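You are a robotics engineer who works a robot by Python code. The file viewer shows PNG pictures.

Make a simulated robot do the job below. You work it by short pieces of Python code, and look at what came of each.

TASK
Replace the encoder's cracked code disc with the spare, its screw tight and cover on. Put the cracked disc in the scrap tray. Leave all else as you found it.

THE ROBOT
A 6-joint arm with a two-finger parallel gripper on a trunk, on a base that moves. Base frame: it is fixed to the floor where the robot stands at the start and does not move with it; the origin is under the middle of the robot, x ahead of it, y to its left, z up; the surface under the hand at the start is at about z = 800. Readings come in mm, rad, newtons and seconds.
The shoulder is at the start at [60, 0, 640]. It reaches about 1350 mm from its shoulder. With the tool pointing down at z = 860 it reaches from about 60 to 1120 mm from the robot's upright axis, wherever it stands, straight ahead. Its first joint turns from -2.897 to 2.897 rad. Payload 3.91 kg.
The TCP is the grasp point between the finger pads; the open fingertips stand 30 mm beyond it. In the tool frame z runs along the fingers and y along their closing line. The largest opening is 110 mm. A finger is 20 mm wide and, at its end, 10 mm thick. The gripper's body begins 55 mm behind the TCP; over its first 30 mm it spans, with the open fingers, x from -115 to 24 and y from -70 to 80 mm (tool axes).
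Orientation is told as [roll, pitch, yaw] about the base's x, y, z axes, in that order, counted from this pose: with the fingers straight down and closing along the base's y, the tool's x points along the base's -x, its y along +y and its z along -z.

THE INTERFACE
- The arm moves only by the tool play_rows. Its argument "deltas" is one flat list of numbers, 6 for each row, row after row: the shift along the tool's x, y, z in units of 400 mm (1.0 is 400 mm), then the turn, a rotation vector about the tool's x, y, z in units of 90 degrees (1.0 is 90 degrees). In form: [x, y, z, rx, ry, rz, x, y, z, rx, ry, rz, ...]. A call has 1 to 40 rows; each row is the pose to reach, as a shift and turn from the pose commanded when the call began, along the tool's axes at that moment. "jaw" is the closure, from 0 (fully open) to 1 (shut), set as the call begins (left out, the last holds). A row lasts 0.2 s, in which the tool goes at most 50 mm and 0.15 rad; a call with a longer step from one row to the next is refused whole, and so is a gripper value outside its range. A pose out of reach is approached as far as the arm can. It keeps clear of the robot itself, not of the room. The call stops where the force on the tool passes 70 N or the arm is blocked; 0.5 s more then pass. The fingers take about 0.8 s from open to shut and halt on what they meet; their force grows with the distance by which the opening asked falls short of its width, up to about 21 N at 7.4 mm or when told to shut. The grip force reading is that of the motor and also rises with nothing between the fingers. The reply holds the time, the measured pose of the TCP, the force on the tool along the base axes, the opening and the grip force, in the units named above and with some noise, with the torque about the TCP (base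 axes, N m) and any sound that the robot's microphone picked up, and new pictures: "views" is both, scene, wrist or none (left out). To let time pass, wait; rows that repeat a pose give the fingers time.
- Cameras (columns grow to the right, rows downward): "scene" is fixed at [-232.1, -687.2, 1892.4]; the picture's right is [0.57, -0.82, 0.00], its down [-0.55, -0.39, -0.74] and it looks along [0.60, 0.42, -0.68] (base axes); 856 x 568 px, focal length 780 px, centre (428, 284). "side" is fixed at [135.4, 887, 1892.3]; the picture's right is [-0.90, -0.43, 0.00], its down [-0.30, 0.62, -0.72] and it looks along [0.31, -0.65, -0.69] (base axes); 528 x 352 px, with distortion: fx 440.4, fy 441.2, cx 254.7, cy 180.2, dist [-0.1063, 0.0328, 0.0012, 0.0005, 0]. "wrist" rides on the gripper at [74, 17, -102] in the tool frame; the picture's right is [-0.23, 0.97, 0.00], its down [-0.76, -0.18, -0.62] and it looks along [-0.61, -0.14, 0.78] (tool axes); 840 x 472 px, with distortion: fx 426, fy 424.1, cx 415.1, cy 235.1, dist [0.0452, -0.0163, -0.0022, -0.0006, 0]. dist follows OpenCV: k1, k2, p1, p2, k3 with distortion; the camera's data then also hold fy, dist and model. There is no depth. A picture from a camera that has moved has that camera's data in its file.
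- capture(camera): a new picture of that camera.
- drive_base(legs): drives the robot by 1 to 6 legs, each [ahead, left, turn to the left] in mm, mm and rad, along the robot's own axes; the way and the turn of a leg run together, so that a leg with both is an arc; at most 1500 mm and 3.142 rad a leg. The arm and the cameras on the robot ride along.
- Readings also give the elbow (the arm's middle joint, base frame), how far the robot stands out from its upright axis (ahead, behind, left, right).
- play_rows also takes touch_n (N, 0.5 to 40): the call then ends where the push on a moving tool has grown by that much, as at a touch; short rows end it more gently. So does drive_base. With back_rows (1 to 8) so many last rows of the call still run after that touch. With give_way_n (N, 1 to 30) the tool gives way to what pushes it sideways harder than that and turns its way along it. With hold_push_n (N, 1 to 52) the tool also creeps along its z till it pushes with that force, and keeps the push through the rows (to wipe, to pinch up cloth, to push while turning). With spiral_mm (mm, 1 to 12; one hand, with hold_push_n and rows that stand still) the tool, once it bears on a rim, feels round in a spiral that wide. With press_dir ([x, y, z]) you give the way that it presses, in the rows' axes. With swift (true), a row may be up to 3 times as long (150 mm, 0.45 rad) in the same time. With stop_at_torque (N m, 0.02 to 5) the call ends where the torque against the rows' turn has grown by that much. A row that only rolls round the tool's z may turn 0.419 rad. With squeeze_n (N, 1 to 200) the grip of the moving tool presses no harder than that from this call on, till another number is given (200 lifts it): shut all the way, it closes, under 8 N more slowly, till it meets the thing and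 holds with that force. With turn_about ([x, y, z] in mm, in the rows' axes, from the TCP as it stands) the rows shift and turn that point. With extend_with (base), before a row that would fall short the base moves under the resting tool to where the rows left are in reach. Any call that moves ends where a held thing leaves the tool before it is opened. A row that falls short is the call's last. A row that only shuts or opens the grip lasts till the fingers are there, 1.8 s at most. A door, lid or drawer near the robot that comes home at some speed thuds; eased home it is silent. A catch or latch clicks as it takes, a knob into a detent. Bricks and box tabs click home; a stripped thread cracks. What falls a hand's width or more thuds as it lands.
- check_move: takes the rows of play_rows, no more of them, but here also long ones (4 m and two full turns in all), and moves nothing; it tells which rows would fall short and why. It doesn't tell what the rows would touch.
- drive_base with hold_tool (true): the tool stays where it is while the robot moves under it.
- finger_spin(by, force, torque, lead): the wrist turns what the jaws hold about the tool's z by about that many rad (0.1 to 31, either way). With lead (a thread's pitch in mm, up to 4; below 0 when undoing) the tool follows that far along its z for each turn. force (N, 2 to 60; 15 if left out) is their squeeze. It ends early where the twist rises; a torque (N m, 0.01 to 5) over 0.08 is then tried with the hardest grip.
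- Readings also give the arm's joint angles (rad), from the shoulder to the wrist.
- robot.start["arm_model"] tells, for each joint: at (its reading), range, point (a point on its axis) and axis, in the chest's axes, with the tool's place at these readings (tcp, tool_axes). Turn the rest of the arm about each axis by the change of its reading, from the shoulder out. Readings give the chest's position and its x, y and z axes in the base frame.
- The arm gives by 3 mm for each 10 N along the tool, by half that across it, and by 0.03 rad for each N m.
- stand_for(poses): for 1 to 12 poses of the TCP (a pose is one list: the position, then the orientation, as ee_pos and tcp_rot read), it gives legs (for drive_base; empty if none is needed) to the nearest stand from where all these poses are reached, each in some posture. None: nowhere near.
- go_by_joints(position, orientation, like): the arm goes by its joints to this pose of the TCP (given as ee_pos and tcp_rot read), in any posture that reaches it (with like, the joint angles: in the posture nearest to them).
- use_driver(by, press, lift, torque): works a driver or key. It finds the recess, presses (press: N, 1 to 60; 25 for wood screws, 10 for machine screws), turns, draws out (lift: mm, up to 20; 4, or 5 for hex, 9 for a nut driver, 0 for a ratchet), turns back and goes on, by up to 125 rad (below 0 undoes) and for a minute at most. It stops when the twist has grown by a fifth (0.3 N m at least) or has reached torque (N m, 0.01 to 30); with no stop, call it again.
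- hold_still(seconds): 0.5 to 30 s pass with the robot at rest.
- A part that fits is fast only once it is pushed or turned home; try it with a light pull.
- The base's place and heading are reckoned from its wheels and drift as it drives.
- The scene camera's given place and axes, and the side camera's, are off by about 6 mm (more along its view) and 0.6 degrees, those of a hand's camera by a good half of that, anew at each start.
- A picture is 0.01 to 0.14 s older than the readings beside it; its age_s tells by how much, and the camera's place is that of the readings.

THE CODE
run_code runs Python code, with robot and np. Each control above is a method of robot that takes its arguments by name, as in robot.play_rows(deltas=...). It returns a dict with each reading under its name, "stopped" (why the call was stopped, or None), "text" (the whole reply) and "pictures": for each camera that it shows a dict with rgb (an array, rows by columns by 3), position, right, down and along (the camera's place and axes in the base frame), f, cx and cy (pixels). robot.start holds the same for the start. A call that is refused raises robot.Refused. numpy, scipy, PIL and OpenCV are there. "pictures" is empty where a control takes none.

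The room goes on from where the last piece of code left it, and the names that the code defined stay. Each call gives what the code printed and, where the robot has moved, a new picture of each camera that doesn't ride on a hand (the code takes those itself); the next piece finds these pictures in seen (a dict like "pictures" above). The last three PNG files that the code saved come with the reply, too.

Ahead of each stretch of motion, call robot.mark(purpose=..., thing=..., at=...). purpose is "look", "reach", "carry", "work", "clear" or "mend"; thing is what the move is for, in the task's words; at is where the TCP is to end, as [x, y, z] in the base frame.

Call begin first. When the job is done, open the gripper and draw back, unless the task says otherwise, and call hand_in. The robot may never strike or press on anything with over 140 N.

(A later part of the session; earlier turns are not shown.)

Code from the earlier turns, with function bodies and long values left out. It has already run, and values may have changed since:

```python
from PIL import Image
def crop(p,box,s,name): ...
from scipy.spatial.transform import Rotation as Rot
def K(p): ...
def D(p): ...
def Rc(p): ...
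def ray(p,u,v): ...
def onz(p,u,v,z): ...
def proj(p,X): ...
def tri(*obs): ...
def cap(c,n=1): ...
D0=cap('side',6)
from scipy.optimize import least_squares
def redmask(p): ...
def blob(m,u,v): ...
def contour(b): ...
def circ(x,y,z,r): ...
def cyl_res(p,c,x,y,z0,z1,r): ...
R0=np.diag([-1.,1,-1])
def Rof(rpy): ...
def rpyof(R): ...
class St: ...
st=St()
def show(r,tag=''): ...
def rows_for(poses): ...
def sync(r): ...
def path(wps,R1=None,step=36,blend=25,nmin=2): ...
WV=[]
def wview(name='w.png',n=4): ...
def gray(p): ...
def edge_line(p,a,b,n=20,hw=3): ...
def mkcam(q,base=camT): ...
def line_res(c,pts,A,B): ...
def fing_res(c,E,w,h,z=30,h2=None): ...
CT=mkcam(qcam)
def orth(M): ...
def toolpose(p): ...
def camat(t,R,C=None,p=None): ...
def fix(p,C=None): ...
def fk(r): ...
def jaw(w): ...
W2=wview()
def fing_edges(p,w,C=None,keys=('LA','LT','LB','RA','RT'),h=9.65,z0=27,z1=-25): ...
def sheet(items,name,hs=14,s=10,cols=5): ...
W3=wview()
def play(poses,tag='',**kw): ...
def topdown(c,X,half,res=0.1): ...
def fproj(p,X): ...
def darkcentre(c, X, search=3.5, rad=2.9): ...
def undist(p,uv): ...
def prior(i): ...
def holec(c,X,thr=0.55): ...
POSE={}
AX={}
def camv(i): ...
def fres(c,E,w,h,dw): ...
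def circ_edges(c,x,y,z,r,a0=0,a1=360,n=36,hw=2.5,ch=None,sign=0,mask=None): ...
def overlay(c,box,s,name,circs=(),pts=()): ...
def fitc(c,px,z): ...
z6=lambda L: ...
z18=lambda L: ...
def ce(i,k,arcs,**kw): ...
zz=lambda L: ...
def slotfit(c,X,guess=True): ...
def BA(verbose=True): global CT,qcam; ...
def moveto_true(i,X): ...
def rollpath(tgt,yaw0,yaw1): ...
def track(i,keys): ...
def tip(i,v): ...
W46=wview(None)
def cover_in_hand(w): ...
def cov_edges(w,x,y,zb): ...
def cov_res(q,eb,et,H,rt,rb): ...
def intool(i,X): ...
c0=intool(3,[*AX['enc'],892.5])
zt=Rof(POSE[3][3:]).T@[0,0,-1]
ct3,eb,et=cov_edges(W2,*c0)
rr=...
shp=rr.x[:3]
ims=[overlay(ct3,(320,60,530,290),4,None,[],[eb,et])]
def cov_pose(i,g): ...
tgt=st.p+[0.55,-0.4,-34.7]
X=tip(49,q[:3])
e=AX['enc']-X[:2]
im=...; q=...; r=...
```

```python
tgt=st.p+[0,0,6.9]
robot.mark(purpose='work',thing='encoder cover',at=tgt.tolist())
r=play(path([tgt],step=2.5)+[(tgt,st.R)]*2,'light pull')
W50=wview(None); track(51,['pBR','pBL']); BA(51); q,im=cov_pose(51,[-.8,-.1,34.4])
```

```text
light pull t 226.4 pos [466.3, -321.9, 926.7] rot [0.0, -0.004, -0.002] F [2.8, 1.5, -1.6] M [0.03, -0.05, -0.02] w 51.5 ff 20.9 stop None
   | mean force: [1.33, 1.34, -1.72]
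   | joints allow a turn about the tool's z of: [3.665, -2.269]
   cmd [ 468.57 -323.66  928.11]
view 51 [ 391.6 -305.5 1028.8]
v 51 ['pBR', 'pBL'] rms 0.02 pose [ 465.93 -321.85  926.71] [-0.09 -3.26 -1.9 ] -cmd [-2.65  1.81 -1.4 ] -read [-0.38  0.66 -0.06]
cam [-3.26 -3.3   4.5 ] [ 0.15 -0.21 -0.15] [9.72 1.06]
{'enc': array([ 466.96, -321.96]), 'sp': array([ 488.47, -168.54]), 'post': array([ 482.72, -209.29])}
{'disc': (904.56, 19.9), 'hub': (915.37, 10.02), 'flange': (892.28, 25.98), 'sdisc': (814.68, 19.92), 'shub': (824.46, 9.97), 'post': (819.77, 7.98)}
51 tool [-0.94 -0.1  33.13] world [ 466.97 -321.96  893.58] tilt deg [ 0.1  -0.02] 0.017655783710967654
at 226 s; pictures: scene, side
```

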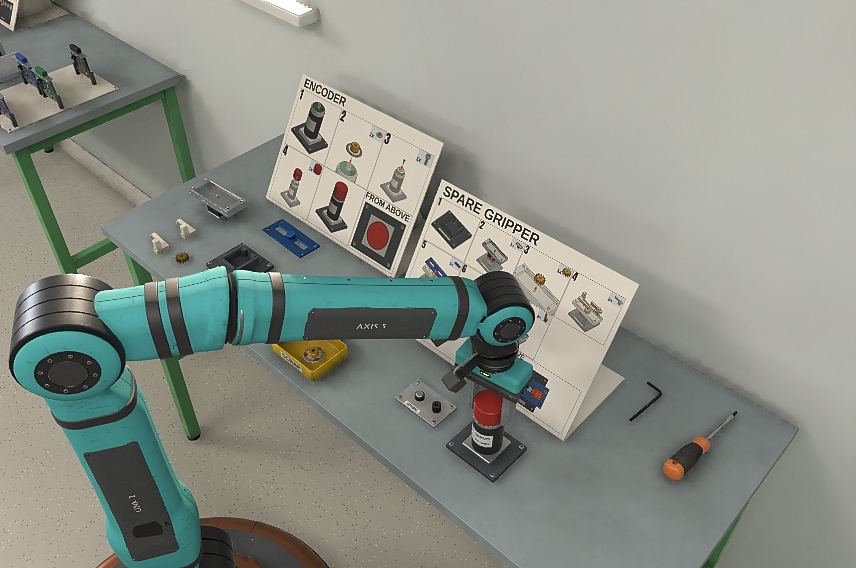

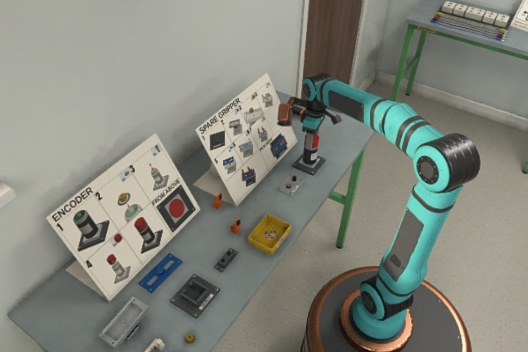

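```python
robot.mark(purpose='clear',thing='encoder cover',at=[430,-335,1060])
r=play([(st.p-[0,0,1.0],st.R)],'open',jaw=0.0)
W51=wview(None); track(52,['pBR','pBL','eBL']); BA(52); q,im=cov_pose(52,[-.8,-.1,34.4])
if 'pop' not in r['text']:
    r=play(path([[st.p[0],st.p[1],1010],[430,-335,1060]],blend=30),'clear')
    W52=wview()
    S3=cap('scene',5); D3=cap('side',5)
    a=np.hstack([overlay(p,(90,90,350,350),3,None) for p in(D0,D3)]); Image.fromarray(a).save('a.png')
    crop(S3,(255,300,755,520),3,'b.png')
```

```text
open t 227.3 pos [466.6, -322.3, 927.0] rot [0.001, -0.002, -0.002] F [-0.3, 0.3, -0.6] M [0.05, -0.02, 0.0] w 109.8 ff 0.1 stop None
   | joints allow a turn about the tool's z of: [3.665, -2.269]
   cmd [ 468.57 -323.66  927.11]
view 52 [ 392.  -306.  1029.1]
pBR rejected [ 0.32 -1.96 -9.59  1.6 ]
v 52 ['pBL', 'eBL'] rms 0.01 pose [ 466.33 -322.19  927.01] [ 1.44 -2.02 -2.21] -cmd [-2.25  1.47 -0.1 ] -read [-0.29  0.71 -0.01]
cam [-3.25 -3.31  4.5 ] [ 0.15 -0.21 -0.15] [9.72 1.06]
{'enc': array([ 466.97, -321.97]), 'sp': array([ 488.47, -168.55]), 'post': array([ 482.73, -209.3 ])}
{'disc': (904.56, 19.9), 'hub': (915.37, 10.02), 'flange': (892.28, 25.98), 'sdisc': (814.68, 19.92), 'shub': (824.46, 9.97), 'post': (819.77, 7.98)}
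52 tool [-0.66  0.17 33.43] world [ 467.06 -321.98  893.59] tilt deg [ 0.05 -0.02] 0.022893908397298546
clear t 229.1 pos [427.1, -331.4, 1060.0] rot [0.001, -0.004, -0.002] F [0.0, 0.0, -0.4] M [0.0, 0.0, 0.0] w 109.8 ff 0.1 stop None
   | joints allow a turn about the tool's z of: [3.665, -2.269]
   cmd [ 430. -335. 1060.]
view 53 [ 353.  -314.8 1162. ]
at 229 s; pictures: scene, side, w.png, a.png, b.png
```

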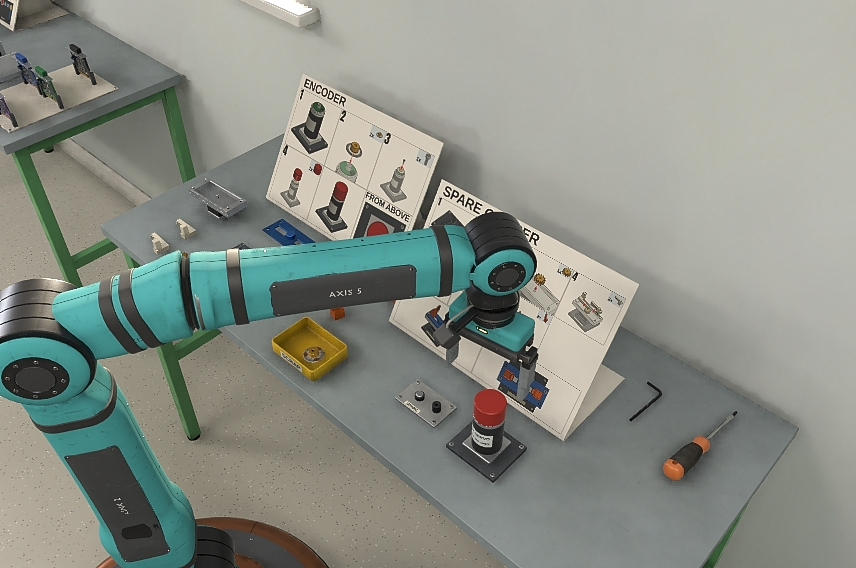

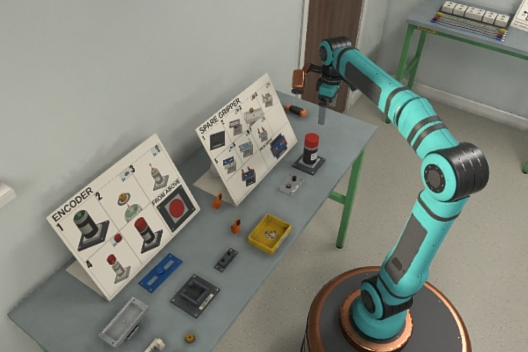

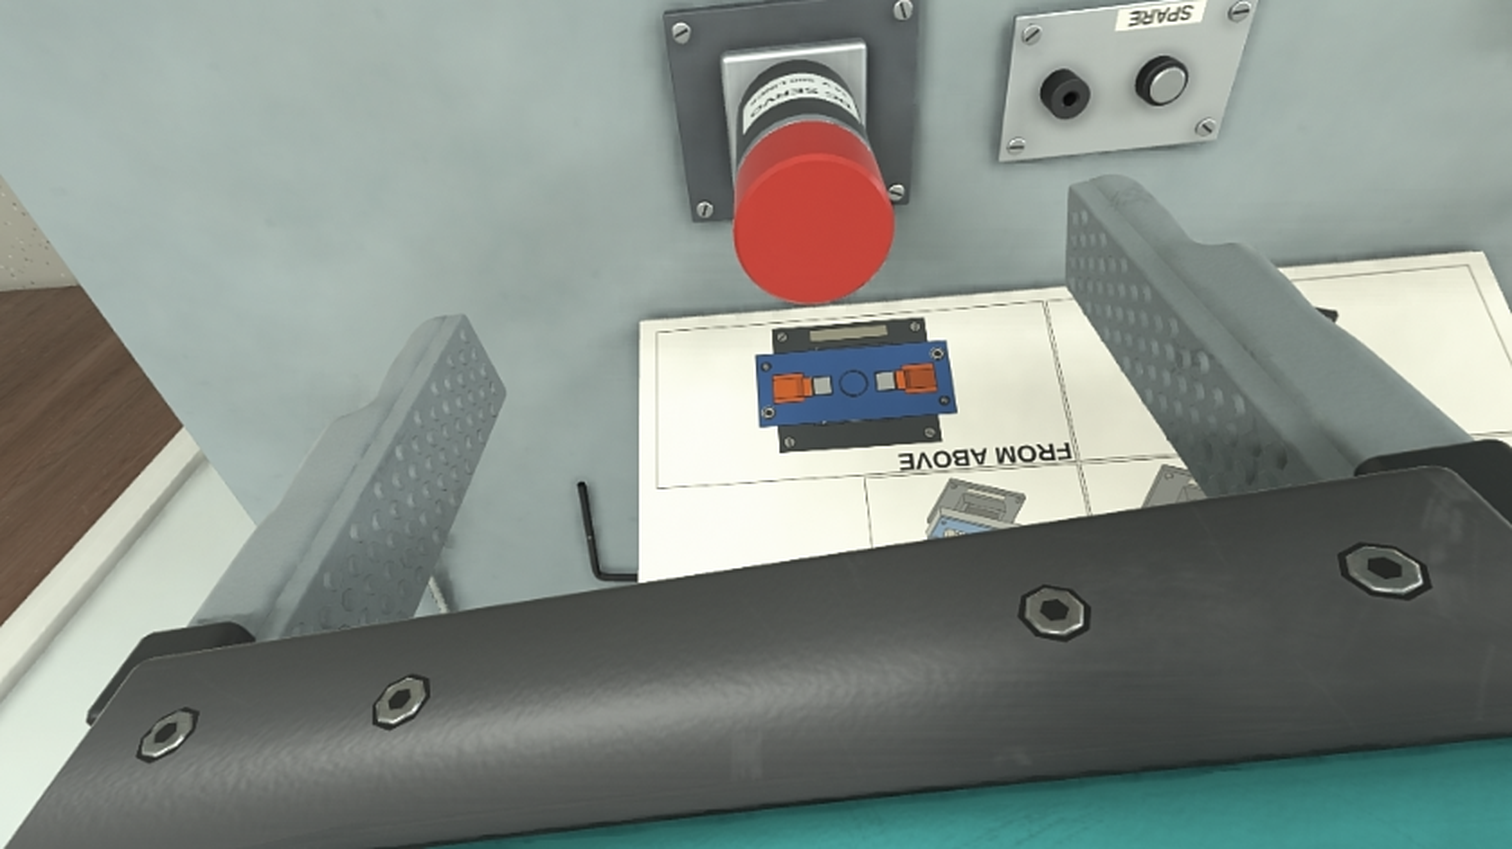

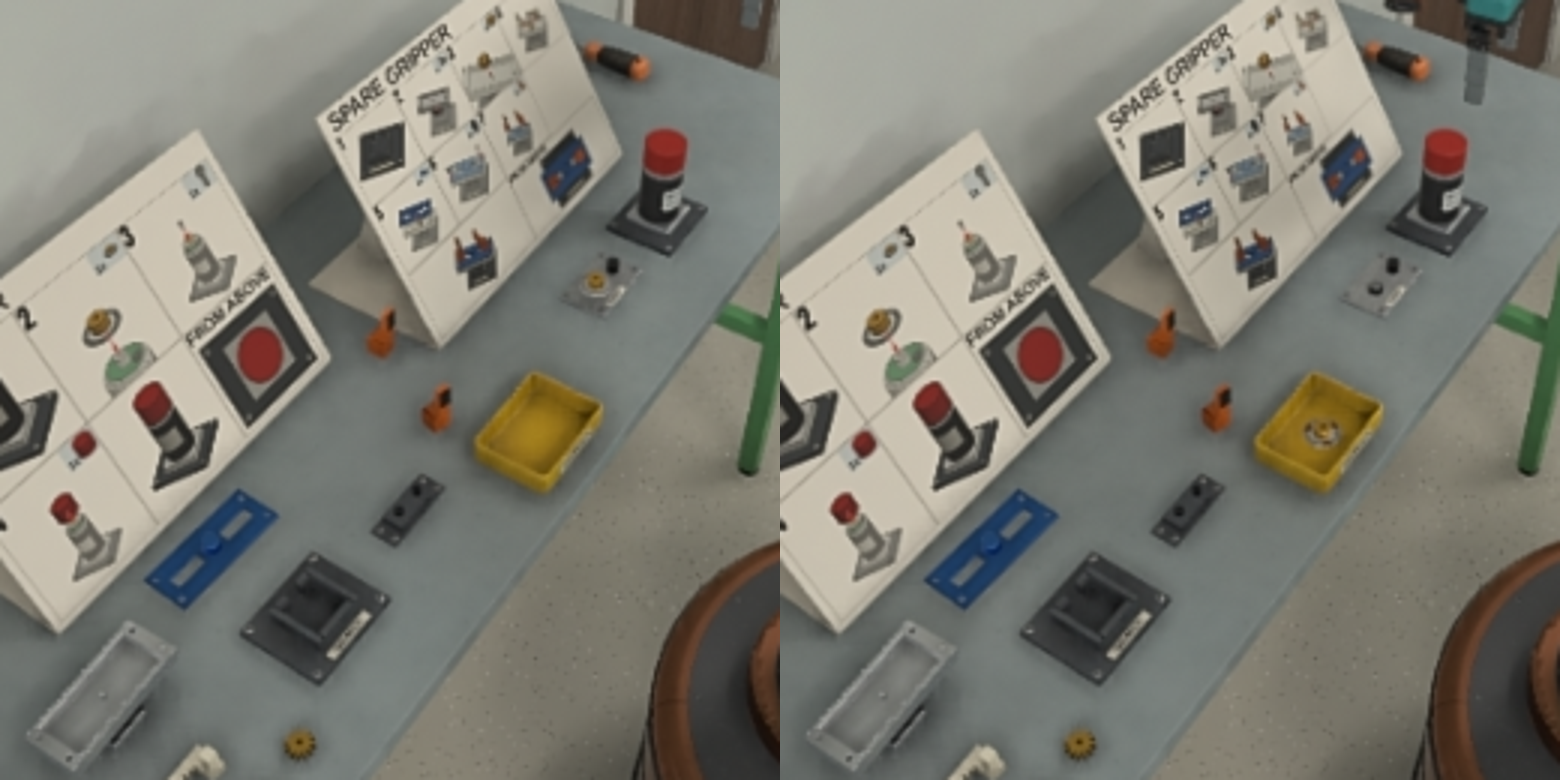

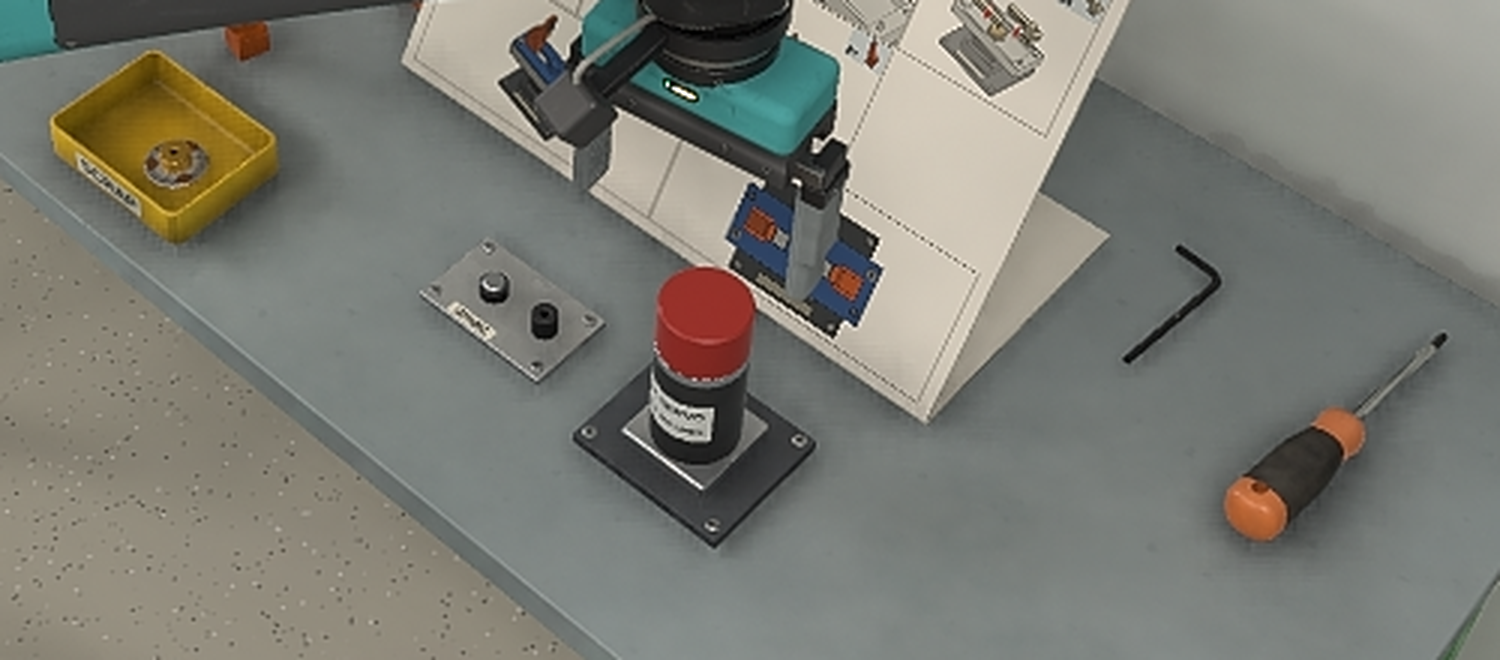

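Request:
hand_in()

```text
Handed in.
```

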